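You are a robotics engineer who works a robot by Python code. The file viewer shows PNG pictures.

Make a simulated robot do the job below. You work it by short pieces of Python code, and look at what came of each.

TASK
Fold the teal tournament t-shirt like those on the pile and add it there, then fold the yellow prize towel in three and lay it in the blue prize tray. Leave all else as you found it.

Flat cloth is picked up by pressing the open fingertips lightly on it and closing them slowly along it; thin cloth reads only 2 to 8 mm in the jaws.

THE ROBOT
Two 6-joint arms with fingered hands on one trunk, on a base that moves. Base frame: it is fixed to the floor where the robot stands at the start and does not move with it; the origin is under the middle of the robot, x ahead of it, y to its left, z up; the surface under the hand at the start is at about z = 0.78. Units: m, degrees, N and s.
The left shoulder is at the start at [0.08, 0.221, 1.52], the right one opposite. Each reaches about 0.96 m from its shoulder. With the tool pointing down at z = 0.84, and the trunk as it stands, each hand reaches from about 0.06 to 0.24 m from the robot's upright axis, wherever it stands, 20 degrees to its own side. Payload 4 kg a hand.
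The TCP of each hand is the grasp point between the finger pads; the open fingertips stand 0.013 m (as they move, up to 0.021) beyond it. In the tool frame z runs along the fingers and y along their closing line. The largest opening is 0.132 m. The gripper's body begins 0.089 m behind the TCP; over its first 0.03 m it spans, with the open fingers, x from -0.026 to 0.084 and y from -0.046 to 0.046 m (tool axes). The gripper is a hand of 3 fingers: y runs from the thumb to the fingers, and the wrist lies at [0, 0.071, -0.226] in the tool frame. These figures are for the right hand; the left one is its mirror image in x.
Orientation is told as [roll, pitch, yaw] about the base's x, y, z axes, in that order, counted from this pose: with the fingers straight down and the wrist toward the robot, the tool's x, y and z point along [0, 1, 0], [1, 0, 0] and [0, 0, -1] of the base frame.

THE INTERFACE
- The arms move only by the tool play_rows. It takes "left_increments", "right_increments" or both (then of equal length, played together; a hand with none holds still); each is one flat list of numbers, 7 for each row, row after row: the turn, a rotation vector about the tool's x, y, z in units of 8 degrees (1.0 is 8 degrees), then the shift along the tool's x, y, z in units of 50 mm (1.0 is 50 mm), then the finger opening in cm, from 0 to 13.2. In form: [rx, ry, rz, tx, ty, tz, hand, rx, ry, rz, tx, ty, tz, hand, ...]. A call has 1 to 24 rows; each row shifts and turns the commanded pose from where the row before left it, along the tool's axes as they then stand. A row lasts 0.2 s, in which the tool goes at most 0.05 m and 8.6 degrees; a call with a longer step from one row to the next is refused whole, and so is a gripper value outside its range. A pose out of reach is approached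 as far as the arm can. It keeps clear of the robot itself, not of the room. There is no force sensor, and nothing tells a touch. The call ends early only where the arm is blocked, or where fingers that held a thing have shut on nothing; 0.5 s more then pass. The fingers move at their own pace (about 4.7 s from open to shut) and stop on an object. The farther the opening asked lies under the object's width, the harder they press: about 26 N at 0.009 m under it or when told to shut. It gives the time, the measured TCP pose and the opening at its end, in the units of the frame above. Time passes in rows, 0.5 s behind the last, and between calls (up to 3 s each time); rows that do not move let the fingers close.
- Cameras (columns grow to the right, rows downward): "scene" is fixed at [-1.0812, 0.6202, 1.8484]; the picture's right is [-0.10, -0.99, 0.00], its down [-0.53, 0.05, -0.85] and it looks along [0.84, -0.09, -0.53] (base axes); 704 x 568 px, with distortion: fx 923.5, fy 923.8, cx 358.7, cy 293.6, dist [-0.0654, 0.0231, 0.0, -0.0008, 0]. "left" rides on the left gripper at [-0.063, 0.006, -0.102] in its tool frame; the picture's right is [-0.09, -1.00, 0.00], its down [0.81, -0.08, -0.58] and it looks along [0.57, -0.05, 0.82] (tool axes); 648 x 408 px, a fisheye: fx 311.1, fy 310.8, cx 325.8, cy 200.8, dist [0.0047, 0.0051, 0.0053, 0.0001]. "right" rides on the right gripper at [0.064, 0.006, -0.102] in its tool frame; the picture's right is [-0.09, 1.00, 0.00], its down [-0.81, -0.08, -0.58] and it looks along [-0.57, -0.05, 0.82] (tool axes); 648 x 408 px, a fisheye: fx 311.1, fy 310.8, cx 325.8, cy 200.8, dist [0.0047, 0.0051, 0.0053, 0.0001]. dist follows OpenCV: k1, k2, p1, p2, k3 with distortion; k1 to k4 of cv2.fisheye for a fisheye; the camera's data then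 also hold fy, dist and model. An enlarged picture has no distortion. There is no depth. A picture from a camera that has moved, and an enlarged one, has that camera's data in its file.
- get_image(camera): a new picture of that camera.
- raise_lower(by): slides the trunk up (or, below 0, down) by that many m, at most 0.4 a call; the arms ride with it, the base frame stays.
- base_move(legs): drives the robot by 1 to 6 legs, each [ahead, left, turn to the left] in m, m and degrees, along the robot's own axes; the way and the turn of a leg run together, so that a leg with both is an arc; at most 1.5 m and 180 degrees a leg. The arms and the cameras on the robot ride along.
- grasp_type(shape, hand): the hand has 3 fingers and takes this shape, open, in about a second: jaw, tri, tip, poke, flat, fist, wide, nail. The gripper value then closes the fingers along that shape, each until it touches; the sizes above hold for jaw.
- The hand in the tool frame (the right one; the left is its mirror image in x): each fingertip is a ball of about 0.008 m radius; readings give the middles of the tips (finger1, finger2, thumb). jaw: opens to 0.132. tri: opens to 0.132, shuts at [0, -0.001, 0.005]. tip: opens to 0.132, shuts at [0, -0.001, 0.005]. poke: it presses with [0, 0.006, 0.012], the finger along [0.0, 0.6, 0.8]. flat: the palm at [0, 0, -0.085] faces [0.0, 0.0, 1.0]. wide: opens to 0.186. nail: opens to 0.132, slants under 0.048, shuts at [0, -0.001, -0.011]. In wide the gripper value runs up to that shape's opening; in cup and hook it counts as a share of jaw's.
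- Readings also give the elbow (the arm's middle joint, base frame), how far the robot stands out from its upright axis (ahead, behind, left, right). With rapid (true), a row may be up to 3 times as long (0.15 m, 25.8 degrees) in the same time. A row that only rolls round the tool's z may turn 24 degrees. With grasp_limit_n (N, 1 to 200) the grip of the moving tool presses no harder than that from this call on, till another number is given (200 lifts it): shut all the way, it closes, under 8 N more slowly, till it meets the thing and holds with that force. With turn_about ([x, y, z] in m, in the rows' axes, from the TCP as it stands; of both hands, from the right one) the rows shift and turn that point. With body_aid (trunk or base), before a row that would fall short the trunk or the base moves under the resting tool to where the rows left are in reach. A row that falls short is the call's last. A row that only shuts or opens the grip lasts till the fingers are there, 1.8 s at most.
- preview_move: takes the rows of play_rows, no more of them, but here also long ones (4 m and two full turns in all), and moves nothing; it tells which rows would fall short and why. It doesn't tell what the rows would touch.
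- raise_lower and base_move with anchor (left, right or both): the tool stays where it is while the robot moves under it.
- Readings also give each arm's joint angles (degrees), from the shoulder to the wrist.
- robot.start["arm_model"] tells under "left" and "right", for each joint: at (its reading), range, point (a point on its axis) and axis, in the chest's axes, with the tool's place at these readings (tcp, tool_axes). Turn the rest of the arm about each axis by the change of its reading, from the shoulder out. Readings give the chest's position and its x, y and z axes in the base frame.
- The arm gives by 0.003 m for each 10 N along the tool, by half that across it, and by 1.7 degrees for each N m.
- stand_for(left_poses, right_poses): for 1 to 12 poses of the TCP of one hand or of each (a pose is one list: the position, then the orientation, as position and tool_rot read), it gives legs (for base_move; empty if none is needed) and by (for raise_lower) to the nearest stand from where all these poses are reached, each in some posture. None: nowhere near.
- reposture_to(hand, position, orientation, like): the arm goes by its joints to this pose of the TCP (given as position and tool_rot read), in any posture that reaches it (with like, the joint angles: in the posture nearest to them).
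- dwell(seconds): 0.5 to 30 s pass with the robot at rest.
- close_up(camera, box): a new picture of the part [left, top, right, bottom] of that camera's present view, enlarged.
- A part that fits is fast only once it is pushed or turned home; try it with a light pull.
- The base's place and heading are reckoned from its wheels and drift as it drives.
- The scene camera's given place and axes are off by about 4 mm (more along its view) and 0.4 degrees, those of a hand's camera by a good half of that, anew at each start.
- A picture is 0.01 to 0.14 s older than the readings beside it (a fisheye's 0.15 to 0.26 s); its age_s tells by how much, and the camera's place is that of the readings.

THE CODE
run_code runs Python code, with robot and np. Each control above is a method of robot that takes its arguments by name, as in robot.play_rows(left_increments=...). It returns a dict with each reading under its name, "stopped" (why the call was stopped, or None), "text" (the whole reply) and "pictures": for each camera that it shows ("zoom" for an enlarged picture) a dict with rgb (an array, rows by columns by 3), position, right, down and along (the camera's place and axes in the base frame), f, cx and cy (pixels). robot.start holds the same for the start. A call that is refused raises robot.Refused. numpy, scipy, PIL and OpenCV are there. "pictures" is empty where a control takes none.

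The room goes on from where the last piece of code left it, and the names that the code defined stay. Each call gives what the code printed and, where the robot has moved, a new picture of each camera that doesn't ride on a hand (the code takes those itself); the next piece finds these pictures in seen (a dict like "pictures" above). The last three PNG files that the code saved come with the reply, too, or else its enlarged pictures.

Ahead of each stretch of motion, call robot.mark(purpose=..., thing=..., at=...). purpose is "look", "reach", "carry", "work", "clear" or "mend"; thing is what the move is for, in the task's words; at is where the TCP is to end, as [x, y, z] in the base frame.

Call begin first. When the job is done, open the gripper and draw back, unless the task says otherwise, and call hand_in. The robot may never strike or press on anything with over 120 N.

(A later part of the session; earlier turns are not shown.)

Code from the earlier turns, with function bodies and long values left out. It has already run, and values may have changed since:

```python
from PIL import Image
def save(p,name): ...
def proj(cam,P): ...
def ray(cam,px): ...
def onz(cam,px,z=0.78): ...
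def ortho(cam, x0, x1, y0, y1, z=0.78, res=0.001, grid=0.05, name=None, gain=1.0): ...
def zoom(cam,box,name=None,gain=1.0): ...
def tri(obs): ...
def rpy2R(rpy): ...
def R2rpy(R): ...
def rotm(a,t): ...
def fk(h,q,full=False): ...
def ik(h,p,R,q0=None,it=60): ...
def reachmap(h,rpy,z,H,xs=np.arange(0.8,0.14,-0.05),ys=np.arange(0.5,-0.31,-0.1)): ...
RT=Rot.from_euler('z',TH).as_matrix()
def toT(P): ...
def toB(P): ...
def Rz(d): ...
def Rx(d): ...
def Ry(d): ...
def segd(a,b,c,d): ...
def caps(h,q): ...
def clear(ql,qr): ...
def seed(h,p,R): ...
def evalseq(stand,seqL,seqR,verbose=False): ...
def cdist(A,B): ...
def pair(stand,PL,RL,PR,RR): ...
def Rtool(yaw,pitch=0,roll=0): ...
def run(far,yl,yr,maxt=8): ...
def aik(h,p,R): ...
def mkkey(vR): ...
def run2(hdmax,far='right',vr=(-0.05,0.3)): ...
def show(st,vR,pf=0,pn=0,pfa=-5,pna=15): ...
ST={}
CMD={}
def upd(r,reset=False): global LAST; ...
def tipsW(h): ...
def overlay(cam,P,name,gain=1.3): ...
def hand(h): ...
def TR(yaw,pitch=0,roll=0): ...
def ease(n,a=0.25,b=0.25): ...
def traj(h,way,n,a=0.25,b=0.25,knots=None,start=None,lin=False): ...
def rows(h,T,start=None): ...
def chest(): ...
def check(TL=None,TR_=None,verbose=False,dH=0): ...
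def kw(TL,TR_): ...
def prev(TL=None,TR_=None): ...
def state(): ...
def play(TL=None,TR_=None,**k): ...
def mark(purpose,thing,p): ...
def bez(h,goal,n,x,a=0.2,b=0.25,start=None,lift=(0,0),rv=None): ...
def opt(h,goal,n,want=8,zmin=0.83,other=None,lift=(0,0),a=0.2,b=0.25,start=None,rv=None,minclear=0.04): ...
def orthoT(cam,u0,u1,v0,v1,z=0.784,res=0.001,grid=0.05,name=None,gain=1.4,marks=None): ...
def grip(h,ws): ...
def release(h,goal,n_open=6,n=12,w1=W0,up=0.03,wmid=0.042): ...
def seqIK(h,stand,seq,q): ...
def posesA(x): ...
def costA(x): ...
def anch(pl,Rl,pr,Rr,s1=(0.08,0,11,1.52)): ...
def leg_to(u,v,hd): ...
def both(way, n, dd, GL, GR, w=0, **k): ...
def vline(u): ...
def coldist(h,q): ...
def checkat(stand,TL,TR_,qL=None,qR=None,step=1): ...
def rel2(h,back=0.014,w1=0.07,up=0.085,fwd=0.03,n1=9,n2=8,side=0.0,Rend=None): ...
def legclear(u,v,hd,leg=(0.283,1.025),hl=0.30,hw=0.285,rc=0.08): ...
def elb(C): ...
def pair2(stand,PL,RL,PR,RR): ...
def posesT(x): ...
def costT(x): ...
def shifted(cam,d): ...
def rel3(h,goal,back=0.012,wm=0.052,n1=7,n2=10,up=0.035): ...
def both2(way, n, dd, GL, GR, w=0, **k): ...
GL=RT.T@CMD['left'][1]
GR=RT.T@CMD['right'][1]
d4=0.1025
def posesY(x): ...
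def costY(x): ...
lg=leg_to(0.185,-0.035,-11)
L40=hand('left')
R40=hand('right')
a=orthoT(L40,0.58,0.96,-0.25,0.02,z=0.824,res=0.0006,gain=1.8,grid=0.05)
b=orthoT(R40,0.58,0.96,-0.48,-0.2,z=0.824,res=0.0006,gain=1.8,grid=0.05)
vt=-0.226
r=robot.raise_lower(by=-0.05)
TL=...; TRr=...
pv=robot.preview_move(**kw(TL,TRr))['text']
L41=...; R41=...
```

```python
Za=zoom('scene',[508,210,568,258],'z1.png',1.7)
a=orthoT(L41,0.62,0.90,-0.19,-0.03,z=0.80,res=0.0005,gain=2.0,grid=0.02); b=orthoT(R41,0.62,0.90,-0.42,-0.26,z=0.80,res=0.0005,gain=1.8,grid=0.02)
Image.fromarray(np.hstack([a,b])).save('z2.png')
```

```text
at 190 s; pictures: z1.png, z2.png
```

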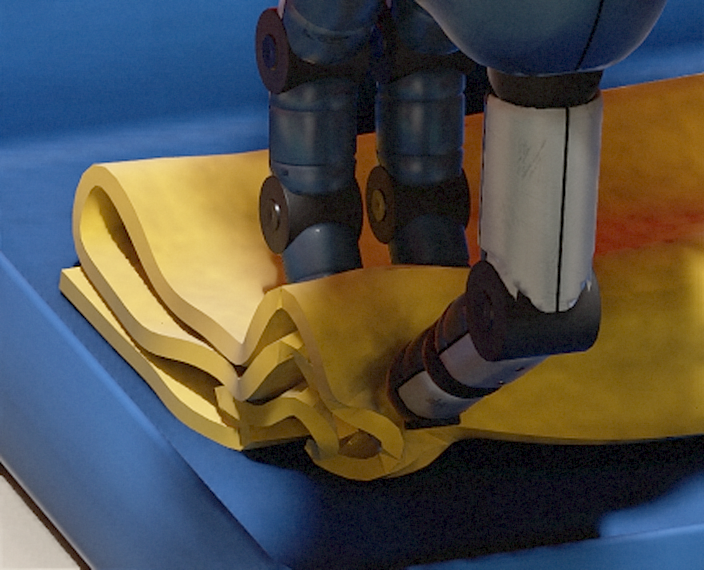

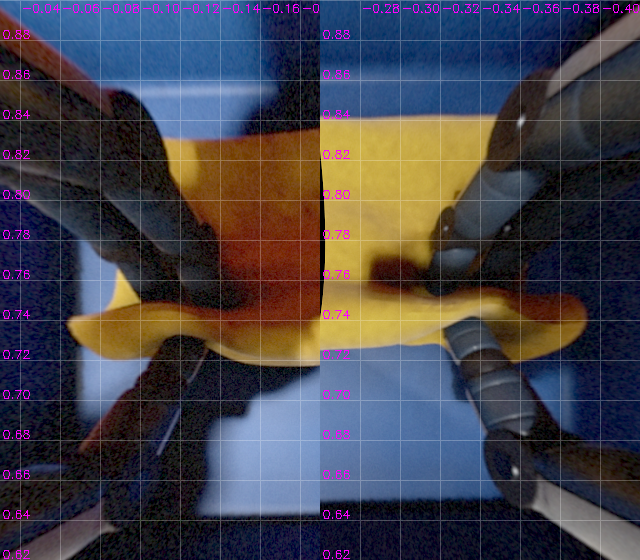

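```python
def rel4(h,G,sg):
    c=toT(CMD[h][0]); w=ST[h+'_gripper_width']; T=[]
    N=10
    for i in range(1,N+1):
        t=i/N
        T.append((toB(c+[-0.027*t,0,0.004*min(1,t*4)+0.002*t]),RT@Rz(1)@Ry(-6)@G,w+(0.066-w)*t))
    return T
TL=rel4('left',GL,1); TRr=rel4('right',GR,-1)
check(TL,TRr)
pv=robot.preview_move(**kw(TL,TRr))['text']; print(pv)
if 'would fall short' not in pv:
    mark('clear','yellow prize towel',TL[-1][0])
    play(TL,TRr)
    L42=hand('left'); R42=hand('right')
    Z42=zoom('scene',[480,170,620,290],'z1.png',1.4)
    Za=zoom('scene',[508,210,578,266],'z3.png',1.7)
    a=orthoT(L42,0.62,0.90,-0.19,-0.03,z=0.80,res=0.0005,gain=2.0,grid=0.02); b=orthoT(R42,0.62,0.90,-0.42,-0.26,z=0.80,res=0.0005,gain=1.8,grid=0.02)
    Image.fromarray(np.hstack([a,b])).save('z2.png')
```

```text
left margin [16 15 14 13 13 12 12 12 11 11] maxstep mm/deg 3 0.0 qend [ -24.   29.   48.   16. -104.   32.]
right margin [11 10  9  8  8  7  7  6  6  5] maxstep mm/deg 3 0.0 qend [  -2.   27.   51.   -3. -110.   -7.]
clear [27 27 27 27 27 27 27 27 27 27]
every row is in reach
left fingertips at the last pose, as now bent (base frame): [[0.735, -0.008, 0.81], [0.732, 0.016, 0.811], [0.708, 0.0, 0.808]]
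right fingertips at the last pose, as now bent (base frame): [[0.77, -0.185, 0.811], [0.774, -0.209, 0.811], [0.749, -0.2, 0.81]]
left T [ 0.71   -0.1232  0.8125] err mm [-0.2  0.4 -0.5] rot err [-0.1 -0.2  0. ] w 0.0653 tips [[-0.0118, 0.0407, 0.005], [0.0118, 0.0407, 0.0042], [0.0005, -0.0423, 0.0034]]
right T [ 0.7139 -0.328   0.8121] err mm [ 0.1  0.4 -0.9] rot err [ 0.1 -0.1  0.2] w 0.0653 tips [[0.0117, 0.0412, 0.0049], [-0.0117, 0.0394, 0.0049], [0.0, -0.0424, 0.0039]]
t 193.1 H 1.4703 stopped None
at 193 s; pictures: scene, z1.png, z3.png, z2.png
```

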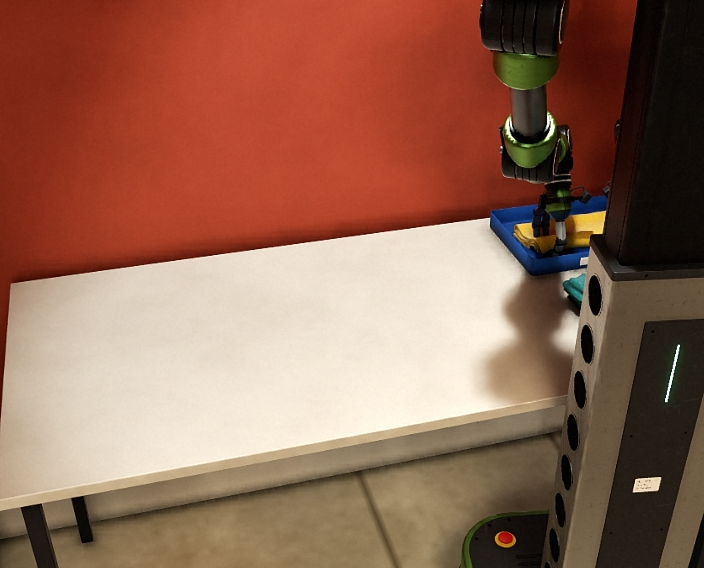

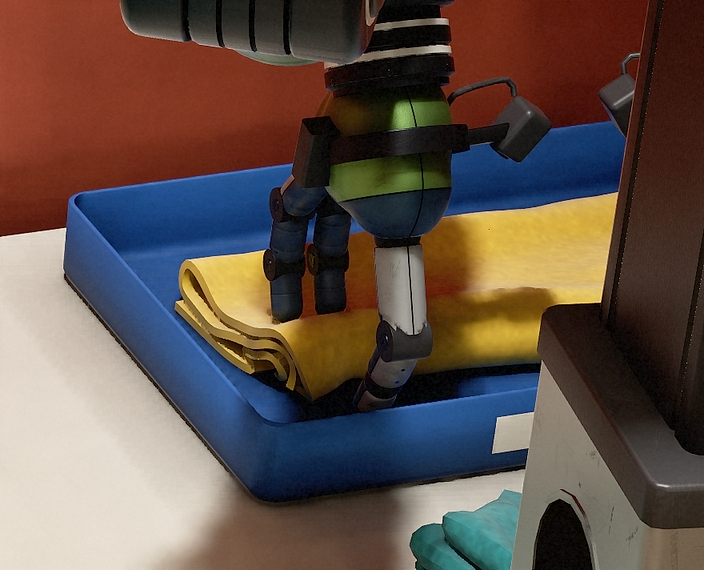

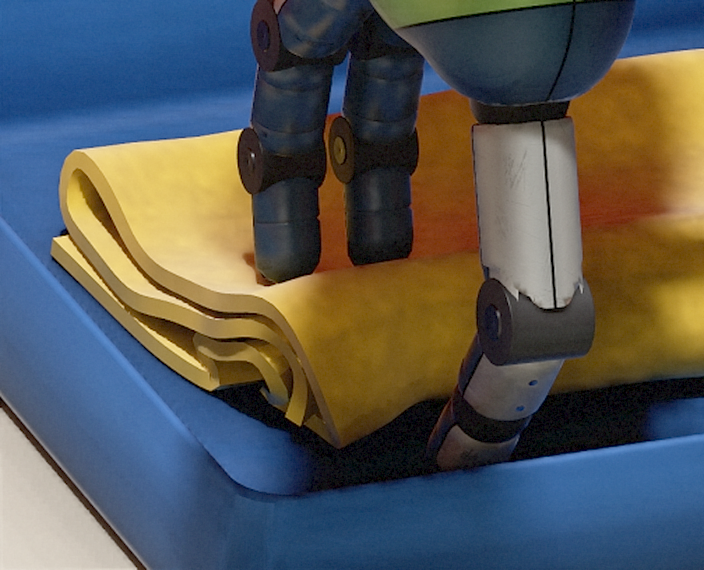

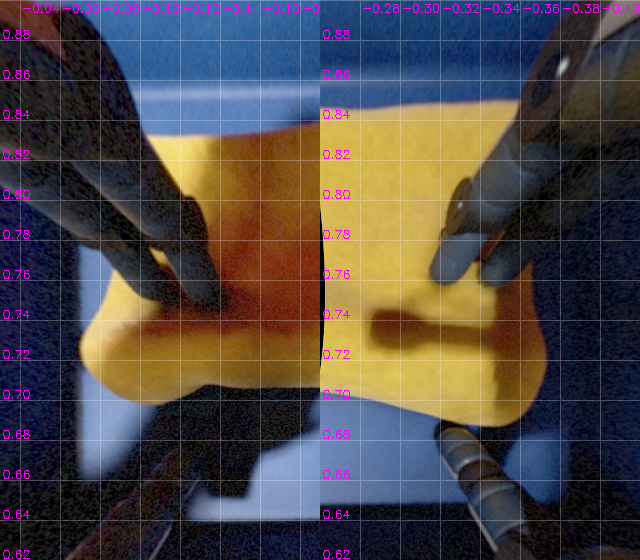

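```python
def smooth_approach(h,G,v):
    c=toT(CMD[h][0]); M=lambda p:RT@Rz(1)@Ry(-p)@G
    T=traj(h,[(toB([c[0]+0.004,v,0.838]),M(10),0.05),(toB([0.755,v,0.85]),M(21),0.02),(toB([0.785,v,0.832]),M(23),0),(toB([0.787,v,0.808]),M(23),0)],18,a=0.2,b=0.35)
    ws=[0.066,0.066,0.066,0.061,0.056,0.05,0.044,0.038,0.032,0.026,0.02,0,0,0,0,0,0,0]
    return [(p,R,w) for (p,R,_),w in zip(T,ws)]
TL=smooth_approach('left',GL,-0.128); TRr=smooth_approach('right',GR,-0.326)
check(TL,TRr)
print(np.round([toT(p) for p,R,w in TL],3)[:,[0,2]].T)
pv=robot.preview_move(**kw(TL,TRr))['text']; print(pv)
o,C=chest()
for u,pt in ((0.787,23),(0.827,27),(0.827,32)):
    print([aik(h,C.T@(toB([u,v,0.808])-o),C.T@RT@Rz(1)@Ry(-pt)@G)[::2] for h,v,G in (('left',-0.128,GL),('right',-0.326,GR))])
```

```text
left margin [10 10  9  8  8  9 11 13 14 16 18 21 22 24 25 26 27 27] maxstep mm/deg 11 2.5 qend [-24.  31.  43.   7. -88.  31.]
right margin [ 5  4  3  2  3  4  6  9 11 13 15 17 19 20 22 23 23 24] maxstep mm/deg 11 2.6 qend [ -3.  28.  49.  -1. -91.  -7.]
clear [27 25 23 21 20 19 20 20 20 20 20 20 20 20 20 20 20 20]
[[0.71  0.71  0.711 0.713 0.717 0.725 0.736 0.747 0.757 0.767 0.777 0.784 0.786 0.786 0.787 0.787 0.787 0.787]
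 [0.815 0.82  0.827 0.836 0.84  0.844 0.847 0.849 0.85  0.847 0.842 0.835 0.829 0.822 0.817 0.812 0.81  0.808]]
every row is in reach
left fingertips at the last pose, as now bent (base frame): [[0.837, 0.004, 0.82], [0.834, 0.028, 0.821], [0.761, 0.006, 0.786]]
right fingertips at the last pose, as now bent (base frame): [[0.869, -0.165, 0.821], [0.871, -0.189, 0.82], [0.796, -0.189, 0.786]]
[(np.float64(13.220431597012583), (88, 43, -24)), (np.float64(18.404511287892277), (91, 49, 3))]
[(np.float64(4.421896308476336), (78, 30, -23)), (np.float64(8.232795637081514), (82, 37, 3))]
[(np.float64(9.329940237645607), (77, 38, -24)), (np.float64(14.365414640792162), (80, 45, 3))]
at 193 s; pictures: scene
```

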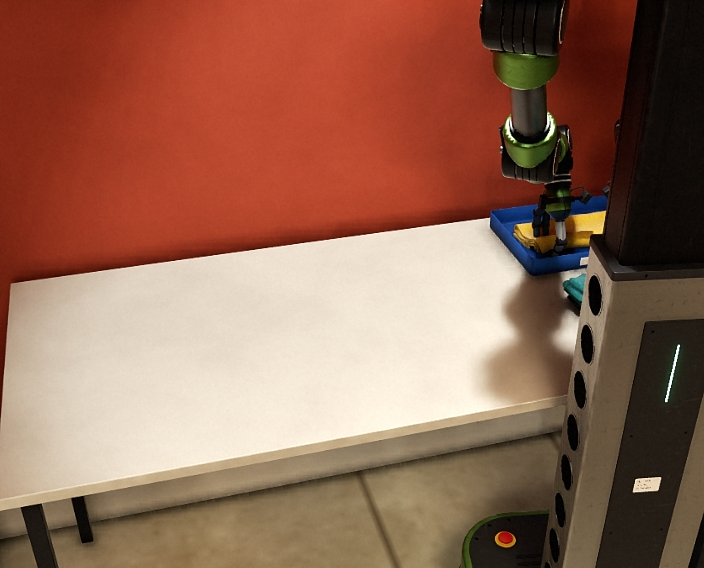

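```python
def smooth_approach(h,G,v):
    c=toT(CMD[h][0]); M=lambda p:RT@Rz(1)@Ry(-p)@G
    T=traj(h,[(toB([c[0]+0.005,v,0.84]),M(11),0.05),(toB([0.755,v,0.856]),M(23),0.02),(toB([0.785,v,0.836]),M(25),0),(toB([0.787,v,0.8085]),M(25),0)],19,a=0.2,b=0.35)
    ws=[0.066,0.066,0.061,0.056,0.05,0.044,0.038,0.032,0.026,0.02]+[0]*9
    return [(p,R,w) for (p,R,_),w in zip(T,ws)]
TL=smooth_approach('left',GL,-0.128); TRr=smooth_approach('right',GR,-0.326)
pv=robot.preview_move(**kw(TL,TRr))['text']; print(pv)
if 'would fall short' not in pv:
    mark('mend','yellow prize towel',TL[-1][0])
    play(TL,TRr)
    L43=hand('left'); R43=hand('right')
    Z43=zoom('scene',[480,170,620,290],'z1.png',1.4)
    Za=zoom('scene',[503,205,578,266],'z3.png',1.7)
    a=orthoT(L43,0.62,0.90,-0.19,-0.03,z=0.80,res=0.0005,gain=2.0,grid=0.02); b=orthoT(R43,0.62,0.90,-0.42,-0.26,z=0.80,res=0.0005,gain=1.8,grid=0.02)
    Image.fromarray(np.hstack([a,b])).save('z2.png')
```

```text
every row is in reach
left fingertips at the last pose, as now bent (base frame): [[0.837, 0.004, 0.822], [0.834, 0.028, 0.823], [0.762, 0.007, 0.785]]
right fingertips at the last pose, as now bent (base frame): [[0.868, -0.166, 0.823], [0.871, -0.19, 0.822], [0.797, -0.189, 0.785]]
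left T [ 0.7867 -0.1281  0.808 ] err mm [-0.3 -0.1 -0.5] rot err [-0.1 -0.2  0. ] w 0.0 tips [[-0.012, 0.0023, 0.0038], [0.0118, 0.0025, 0.0028], [-0.0007, 0.0016, 0.0007]]
right T [ 0.7872 -0.3253  0.8079] err mm [ 0.2  0.7 -0.6] rot err [0.1 0.  0.2] w 0.0 tips [[0.012, 0.0021, 0.0031], [-0.0122, 0.0019, 0.0037], [0.0001, 0.0012, 0.0008]]
t 197.4 H 1.4703 stopped None
at 197 s; pictures: scene, z1.png, z3.png, z2.png
```

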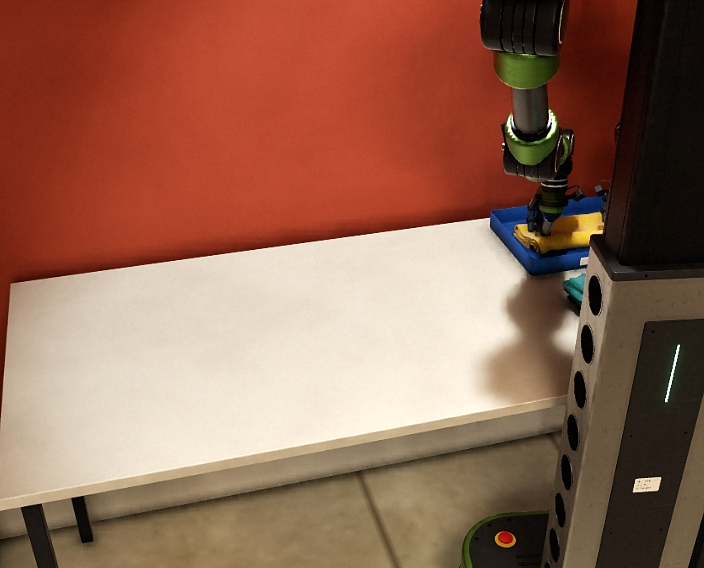

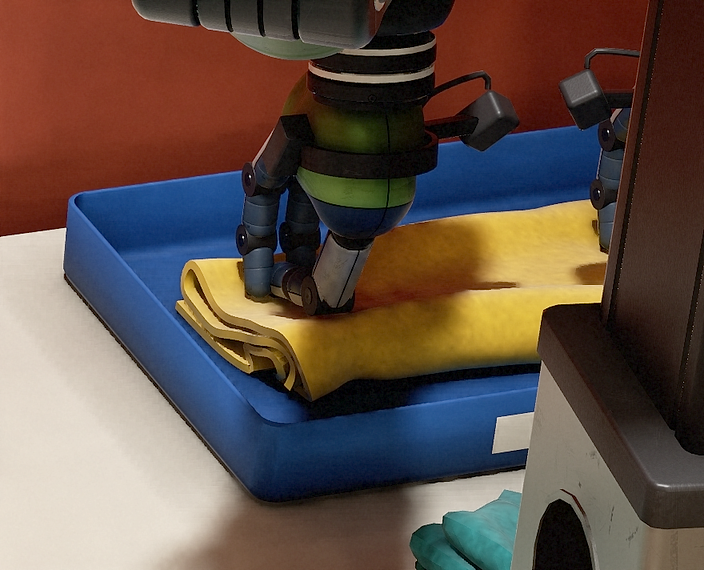

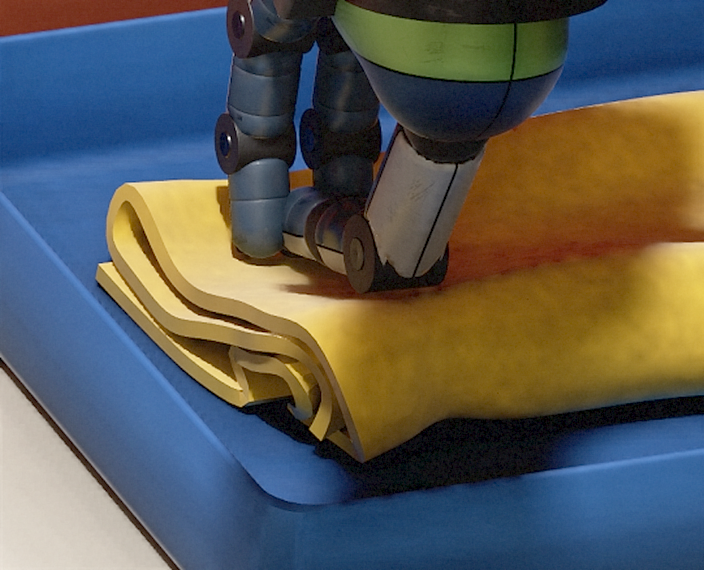

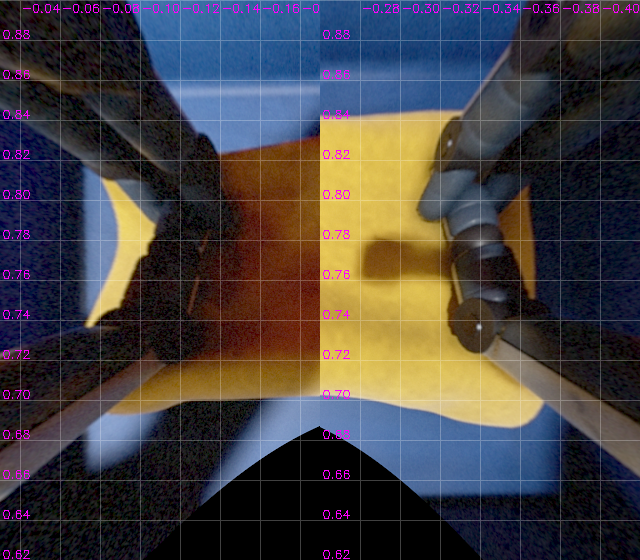

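```python
o,C=chest()
def mg2(u,z,pt,dH,toe=0,uR=None):
    out=[]
    for h,v,G,sg,uu in (('left',-0.124,GL,1,u),('right',-0.329,GR,-1,u if uR is None else uR)):
        m=aik(h,C.T@(toB([uu,v,z])-o-[0,0,dH]),C.T@RT@Rz(1)@Ry(-pt)@Rz(sg*toe)@G); out.append((round(m[0]),m[2][:2]))
    return out
for dH in (0,-0.05,-0.08,-0.11):
    print('dH',dH)
    for pt in (6,10,14,20): print('  pinch',pt,mg2(0.812,0.806,pt,dH,uR=0.822))
    for pt in (45,55,65): print('  top',pt,mg2(0.745,1.03,pt,dH))
    for pt in (35,45,55): print('  rev',pt,mg2(0.655,0.93,pt,dH))
Zb=zoom('right',[300,0,648,330],'z1.png',1.6)
```

```text
dH 0
  pinch 6 [(-19, (91, 14)), (-24, (95, 14))]
  pinch 10 [(-13, (87, 14)), (-17, (90, 14))]
  pinch 14 [(-7, (83, 14)), (-10, (86, 14))]
  pinch 20 [(2, (81, 23)), (-1, (78, 14))]
  top 45 [(3, (112, 104)), (4, (111, 111))]
  top 55 [(12, (103, 106)), (16, (99, 114))]
  top 65 [(22, (93, 106)), (30, (85, 115))]
  rev 35 [(7, (108, 101)), (6, (109, 109))]
  rev 45 [(15, (100, 102)), (19, (96, 112))]
  rev 55 [(24, (91, 102)), (33, (82, 113))]
dH -0.05
  pinch 6 [(-5, (95, 14)), (-11, (98, 14))]
  pinch 10 [(1, (94, 21)), (-4, (93, 14))]
  pinch 14 [(7, (97, 35)), (4, (96, 29))]
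  pinch 20 [(16, (97, 46)), (14, (97, 44))]
  top 45 [(-5, (120, 108)), (-5, (120, 115))]
  top 55 [(4, (111, 111)), (8, (107, 119))]
  top 65 [(15, (100, 111)), (22, (93, 121))]
  rev 35 [(-1, (116, 107)), (-2, (117, 116))]
  rev 45 [(7, (108, 109)), (10, (105, 119))]
  rev 55 [(16, (99, 109)), (24, (91, 121))]
dH -0.08
  pinch 6 [(2, (102, 25)), (-4, (100, 14))]
  pinch 10 [(9, (105, 38)), (4, (103, 29))]
  pinch 14 [(10, (105, 46)), (10, (105, 41))]
  pinch 20 [(12, (103, 54)), (11, (104, 52))]
  top 45 [(-10, (125, 111)), (-9, (124, 118))]
  top 55 [(0, (115, 113)), (3, (112, 122))]
  top 65 [(10, (105, 114)), (17, (98, 124))]
  rev 35 [(-6, (121, 110)), (-7, (122, 119))]
  rev 45 [(2, (113, 113)), (5, (110, 123))]
  rev 55 [(11, (104, 113)), (19, (96, 125))]
dH -0.11
  pinch 6 [(4, (111, 38)), (3, (109, 28))]
  pinch 10 [(4, (111, 47)), (3, (112, 41))]
  pinch 14 [(5, (110, 53)), (4, (111, 49))]
  pinch 20 [(7, (108, 60)), (6, (109, 59))]
  top 45 [(-14, (129, 113)), (-14, (129, 120))]
  top 55 [(-5, (120, 116)), (-3, (118, 124))]
  top 65 [(6, (109, 117)), (11, (104, 127))]
  rev 35 [(-11, (126, 113)), (-13, (128, 122))]
  rev 45 [(-3, (118, 116)), (0, (115, 127))]
  rev 55 [(6, (109, 117)), (14, (101, 129))]
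at 197 s; pictures: z1.png
```

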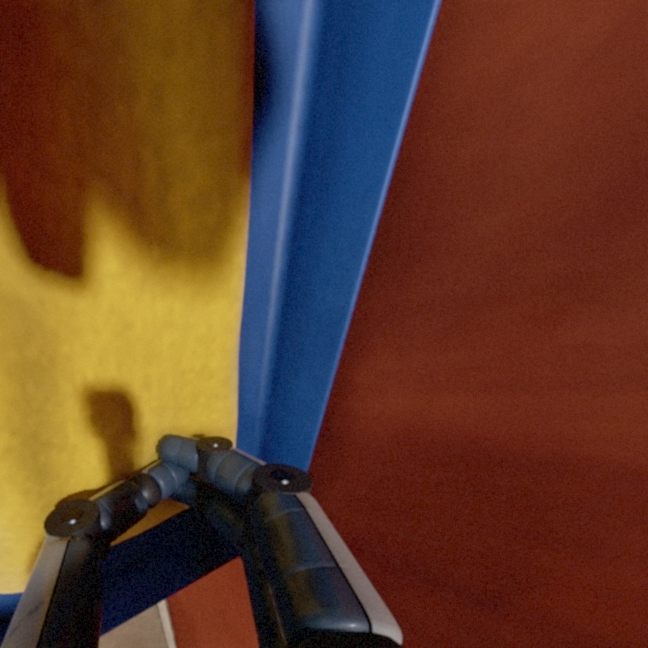

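```python
mark('mend','yellow prize towel',toB([0.826,-0.128,0.803]))
r=robot.raise_lower(by=-0.065,anchor='both'); upd(r); state(); upd(r,True); CMD['left'][2]=CMD['right'][2]=0
def dragT(h,G,du):
    c=toT(CMD[h][0]); M=lambda p:RT@Rz(1)@Ry(-p)@G
    T=traj(h,[(toB([c[0]+0.002,c[1],0.803]),M(13),0)],4,a=0.3,b=0.3)
    T+=traj(h,[(toB([c[0]+0.002+du,c[1],0.803]),M(17),0)],8,a=0.3,b=0.3,start=T[-1])
    return T
TL=dragT('left',GL,0.039); TRr=dragT('right',GR,0.030)
check(TL,TRr)
pv=robot.preview_move(**kw(TL,TRr))['text']; print(pv)
if 'would fall short' not in pv:
    play(TL,TRr)
    L44=hand('left'); R44=hand('right')
    Z44=zoom('scene',[480,170,620,290],'z1.png',1.4)
    Za=zoom('scene',[498,200,578,266],'z3.png',1.7)
    a=orthoT(L44,0.62,0.90,-0.19,-0.03,z=0.80,res=0.0005,gain=2.0,grid=0.02); b=orthoT(R44,0.62,0.90,-0.42,-0.26,z=0.80,res=0.0005,gain=1.8,grid=0.02)
    Image.fromarray(np.hstack([a,b])).save('z2.png')
```

```text
left T [ 0.7865 -0.1281  0.8087] err mm [-0.5 -0.1  0.2] rot err [-0.1 -0.1 -0.1] w 0.0 tips [[-0.012, 0.0023, 0.0038], [0.0118, 0.0025, 0.0028], [-0.0007, 0.0016, 0.0007]]
right T [ 0.7871 -0.3253  0.8083] err mm [ 0.1  0.7 -0.2] rot err [0.1 0.1 0.2] w 0.0 tips [[0.012, 0.0021, 0.0031], [-0.0122, 0.0019, 0.0037], [0.0001, 0.0012, 0.0008]]
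t 199.0 H 1.405 stopped None
left margin [14 12 11 11 11 12 13 14 16 17 18 19] maxstep mm/deg 7 4.2 qend [-21.  41.  37.   9. -96.  28.]
right margin [11  9  7  7  7  8  9 10 11 13 13 14] maxstep mm/deg 5 4.2 qend [  -3.   38.   43.   -2. -101.   -6.]
clear [20 20 19 19 19 19 19 19 19 19 19 19]
every row is in reach
left fingertips at the last pose, as now bent (base frame): [[0.842, 0.006, 0.799], [0.84, 0.03, 0.801], [0.84, 0.018, 0.802]]
right fingertips at the last pose, as now bent (base frame): [[0.865, -0.166, 0.801], [0.869, -0.189, 0.8], [0.865, -0.178, 0.802]]
left T [ 0.8273 -0.1283  0.8042] err mm [-0.2 -0.2  1.2] rot err [ 0.1  0.3 -0.1] w 0.0 tips [[-0.0122, 0.0007, 0.0033], [0.0119, 0.0019, 0.0026], [-0.0007, 0.0016, 0.0007]]
right T [ 0.8183 -0.3259  0.8043] err mm [-0.7 -0.5  1.3] rot err [-0.1  0.1 -0. ] w 0.0 tips [[0.012, 0.0021, 0.0031], [-0.0114, 0.0021, 0.0031], [0.0001, 0.0012, 0.0008]]
t 201.8 H 1.4052 stopped None
at 202 s; pictures: scene, z1.png, z3.png, z2.png
```

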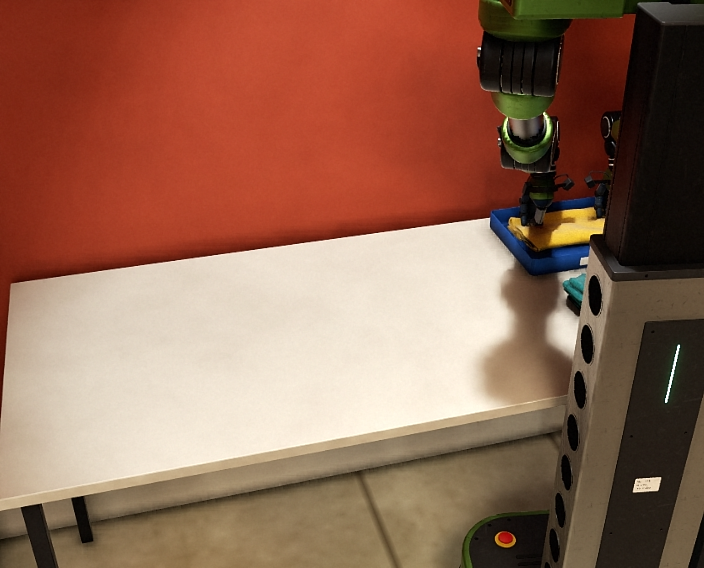

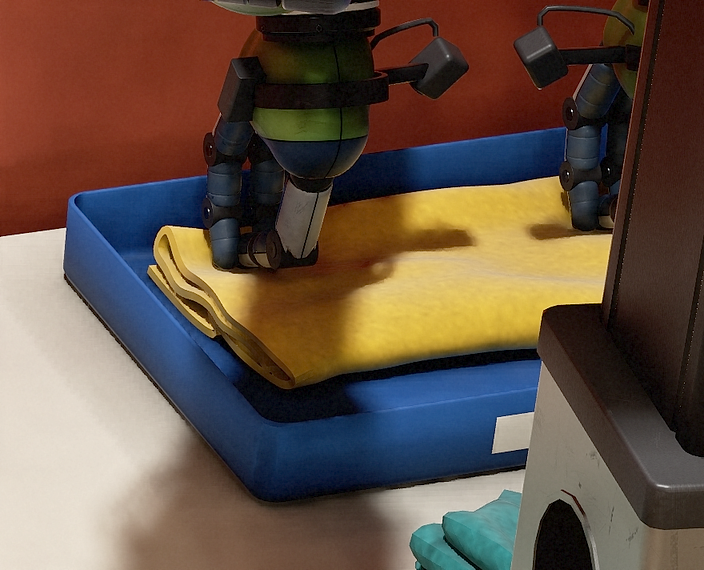

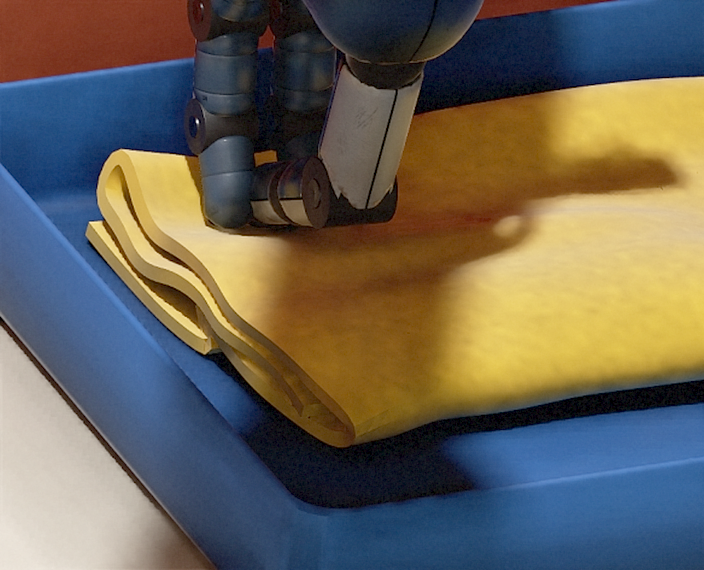

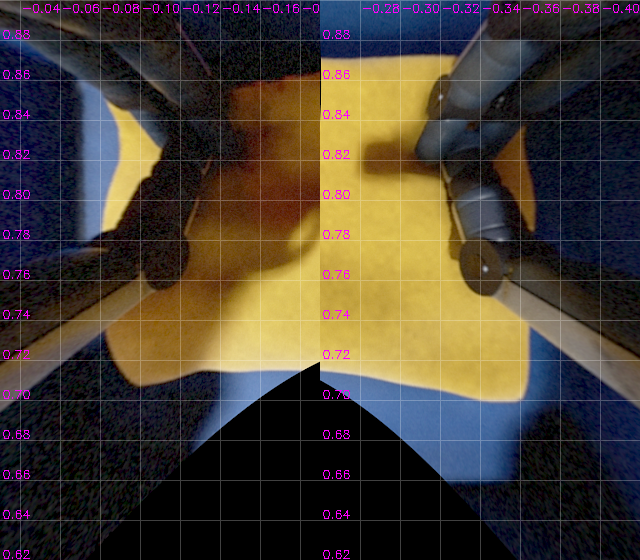

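```python
def away(h,G,v2):
    c=toT(CMD[h][0]); M=lambda p:RT@Rz(1)@Ry(-p)@G
    T=traj(h,[(toB([c[0]-0.006,c[1],0.84]),M(26),0),(toB([0.76,(c[1]+v2)/2,0.925]),M(46),0),(toB([0.69,v2,0.985]),M(60),0)],20,a=0.25,b=0.3)
    return [(p,R,0 if i<3 else min(0.132,0.02+0.008*(i-3))) for i,(p,R,w) in enumerate(T)]
TL=away('left',GL,-0.122); TRr=away('right',GR,-0.335)
check(TL,TRr)
pv=robot.preview_move(**kw(TL,TRr))['text']; print(pv)
if 'would fall short' not in pv:
    mark('clear','yellow prize towel',TL[-1][0])
    play(TL,TRr)
    L45=hand('left'); R45=hand('right'); save(L45,'z3.png')
    Z45=zoom('scene',[480,170,620,320],'z1.png',1.4)
    a=orthoT(L45,0.60,0.92,-0.25,-0.02,z=0.80,res=0.0005,gain=1.8,grid=0.02); b=orthoT(R45,0.60,0.92,-0.44,-0.21,z=0.80,res=0.0005,gain=1.8,grid=0.02)
    Image.fromarray(np.hstack([a,b])).save('z2.png')
```

```text
left margin [18 17 15 14 13 12 11 10 10 10 10 10 10 11 11 11 11 11 11 11] maxstep mm/deg 17 3.3 qend [ -44.    2.  114.  -20. -104.   46.]
right margin [13 12 11 10 10  9  9  9 10 10 12 12 13 14 15 17 18 18 19 19] maxstep mm/deg 16 3.3 qend [  5.  -7. 125.   7. -96. -13.]
clear [19 19 19 19 19 20 21 22 24 25 27 28 30 31 32 33 34 35 35 35]
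every row is in reach
left fingertips at the last pose, as now bent (base frame): [[0.706, -0.011, 0.983], [0.702, 0.012, 0.985], [0.703, 0.0, 0.986]]
right fingertips at the last pose, as now bent (base frame): [[0.739, -0.197, 0.985], [0.743, -0.22, 0.984], [0.739, -0.209, 0.985]]
left T [ 0.6901 -0.1221  0.9842] err mm [ 0.1 -0.1 -0.8] rot err [ 0.1  0.3 -0.2] w 0.132 tips [[-0.012, 0.0739, 0.0052], [0.0123, 0.0737, 0.0048], [0.0005, -0.0752, 0.0039]]
right T [ 0.6897 -0.3346  0.9839] err mm [-0.3  0.4 -1.1] rot err [-0.2  0.  -0.3] w 0.132 tips [[0.0116, 0.0741, 0.006], [-0.0111, 0.0742, 0.0056], [-0.0007, -0.0743, 0.005]]
t 206.7 H 1.4051 stopped None
at 207 s; pictures: scene, z3.png, z1.png, z2.png
```

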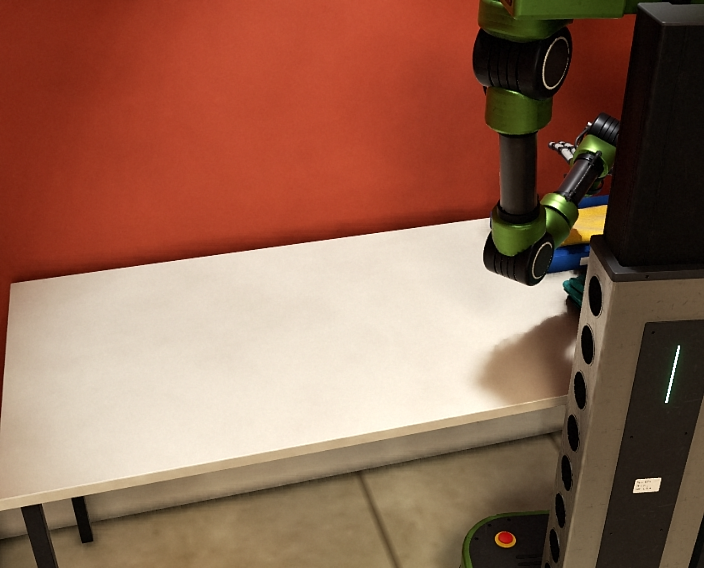

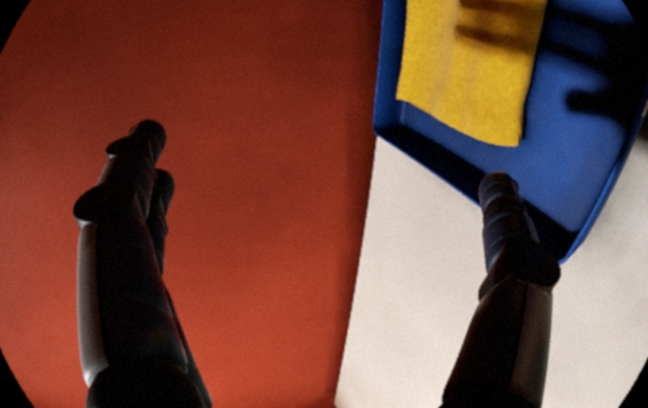

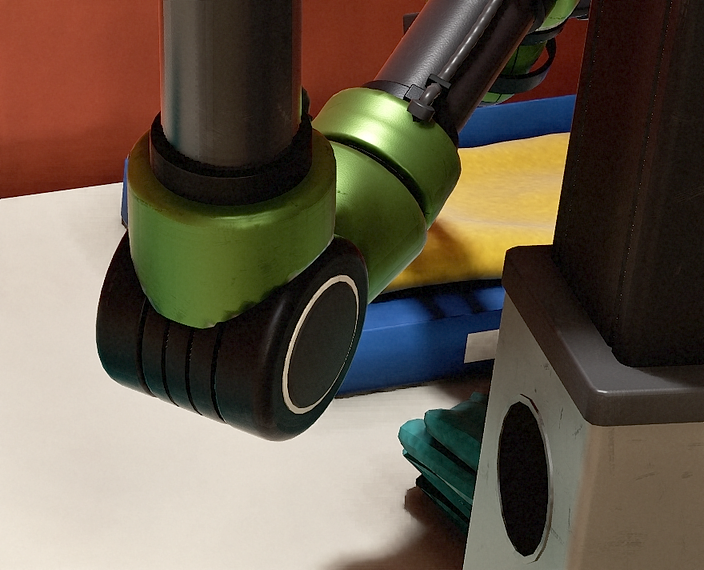

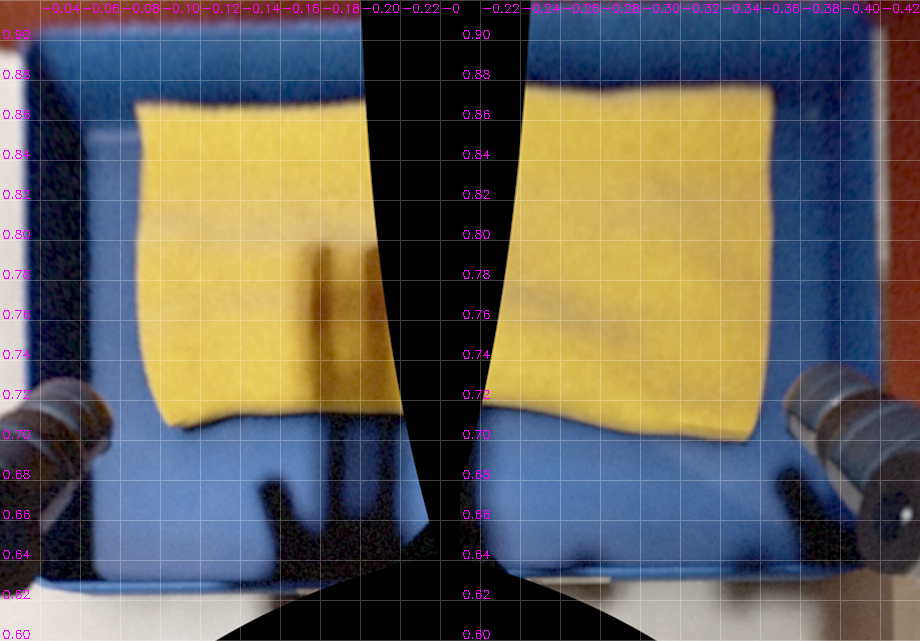

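```python
r = robot.get_image(camera="scene")
from PIL import Image
Image.fromarray(r["pictures"]["scene"]["rgb"]).save("final_scene.png")
r2 = robot.get_image(camera="left")
Image.fromarray(r2["pictures"]["left"]["rgb"]).save("final_left.png")
r3 = robot.get_image(camera="right")
Image.fromarray(r3["pictures"]["right"]["rgb"]).save("final_right.png")
print(r["text"][:1500])
```

```text
taken
at 207 s; pictures: final_scene.png, final_left.png, final_right.png
```

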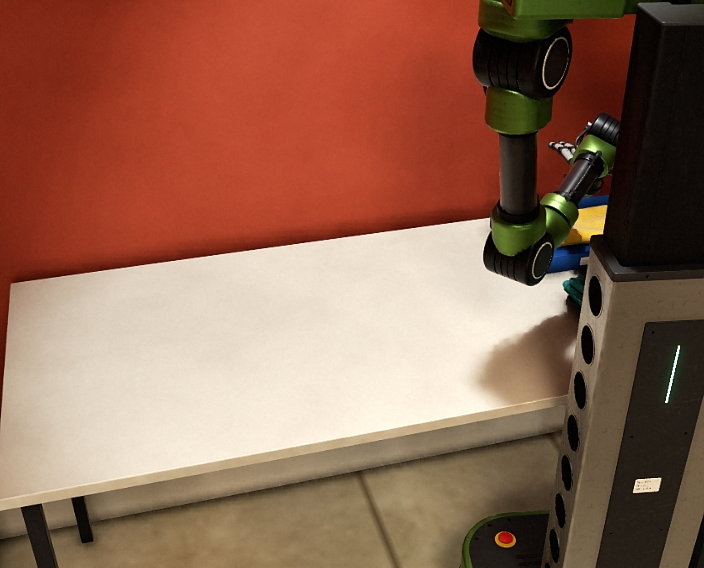

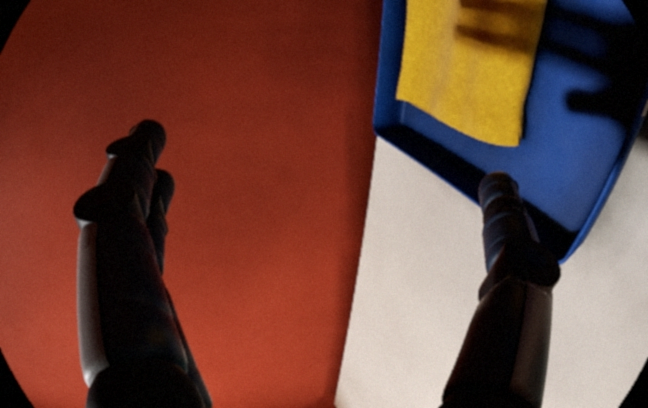

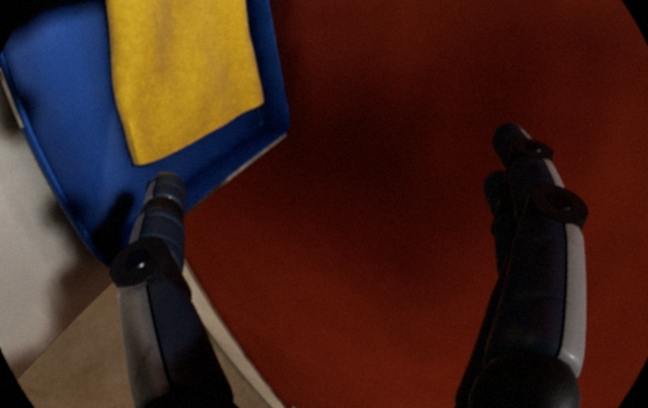

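Request:
hand_in()

```text
Handed in.
```

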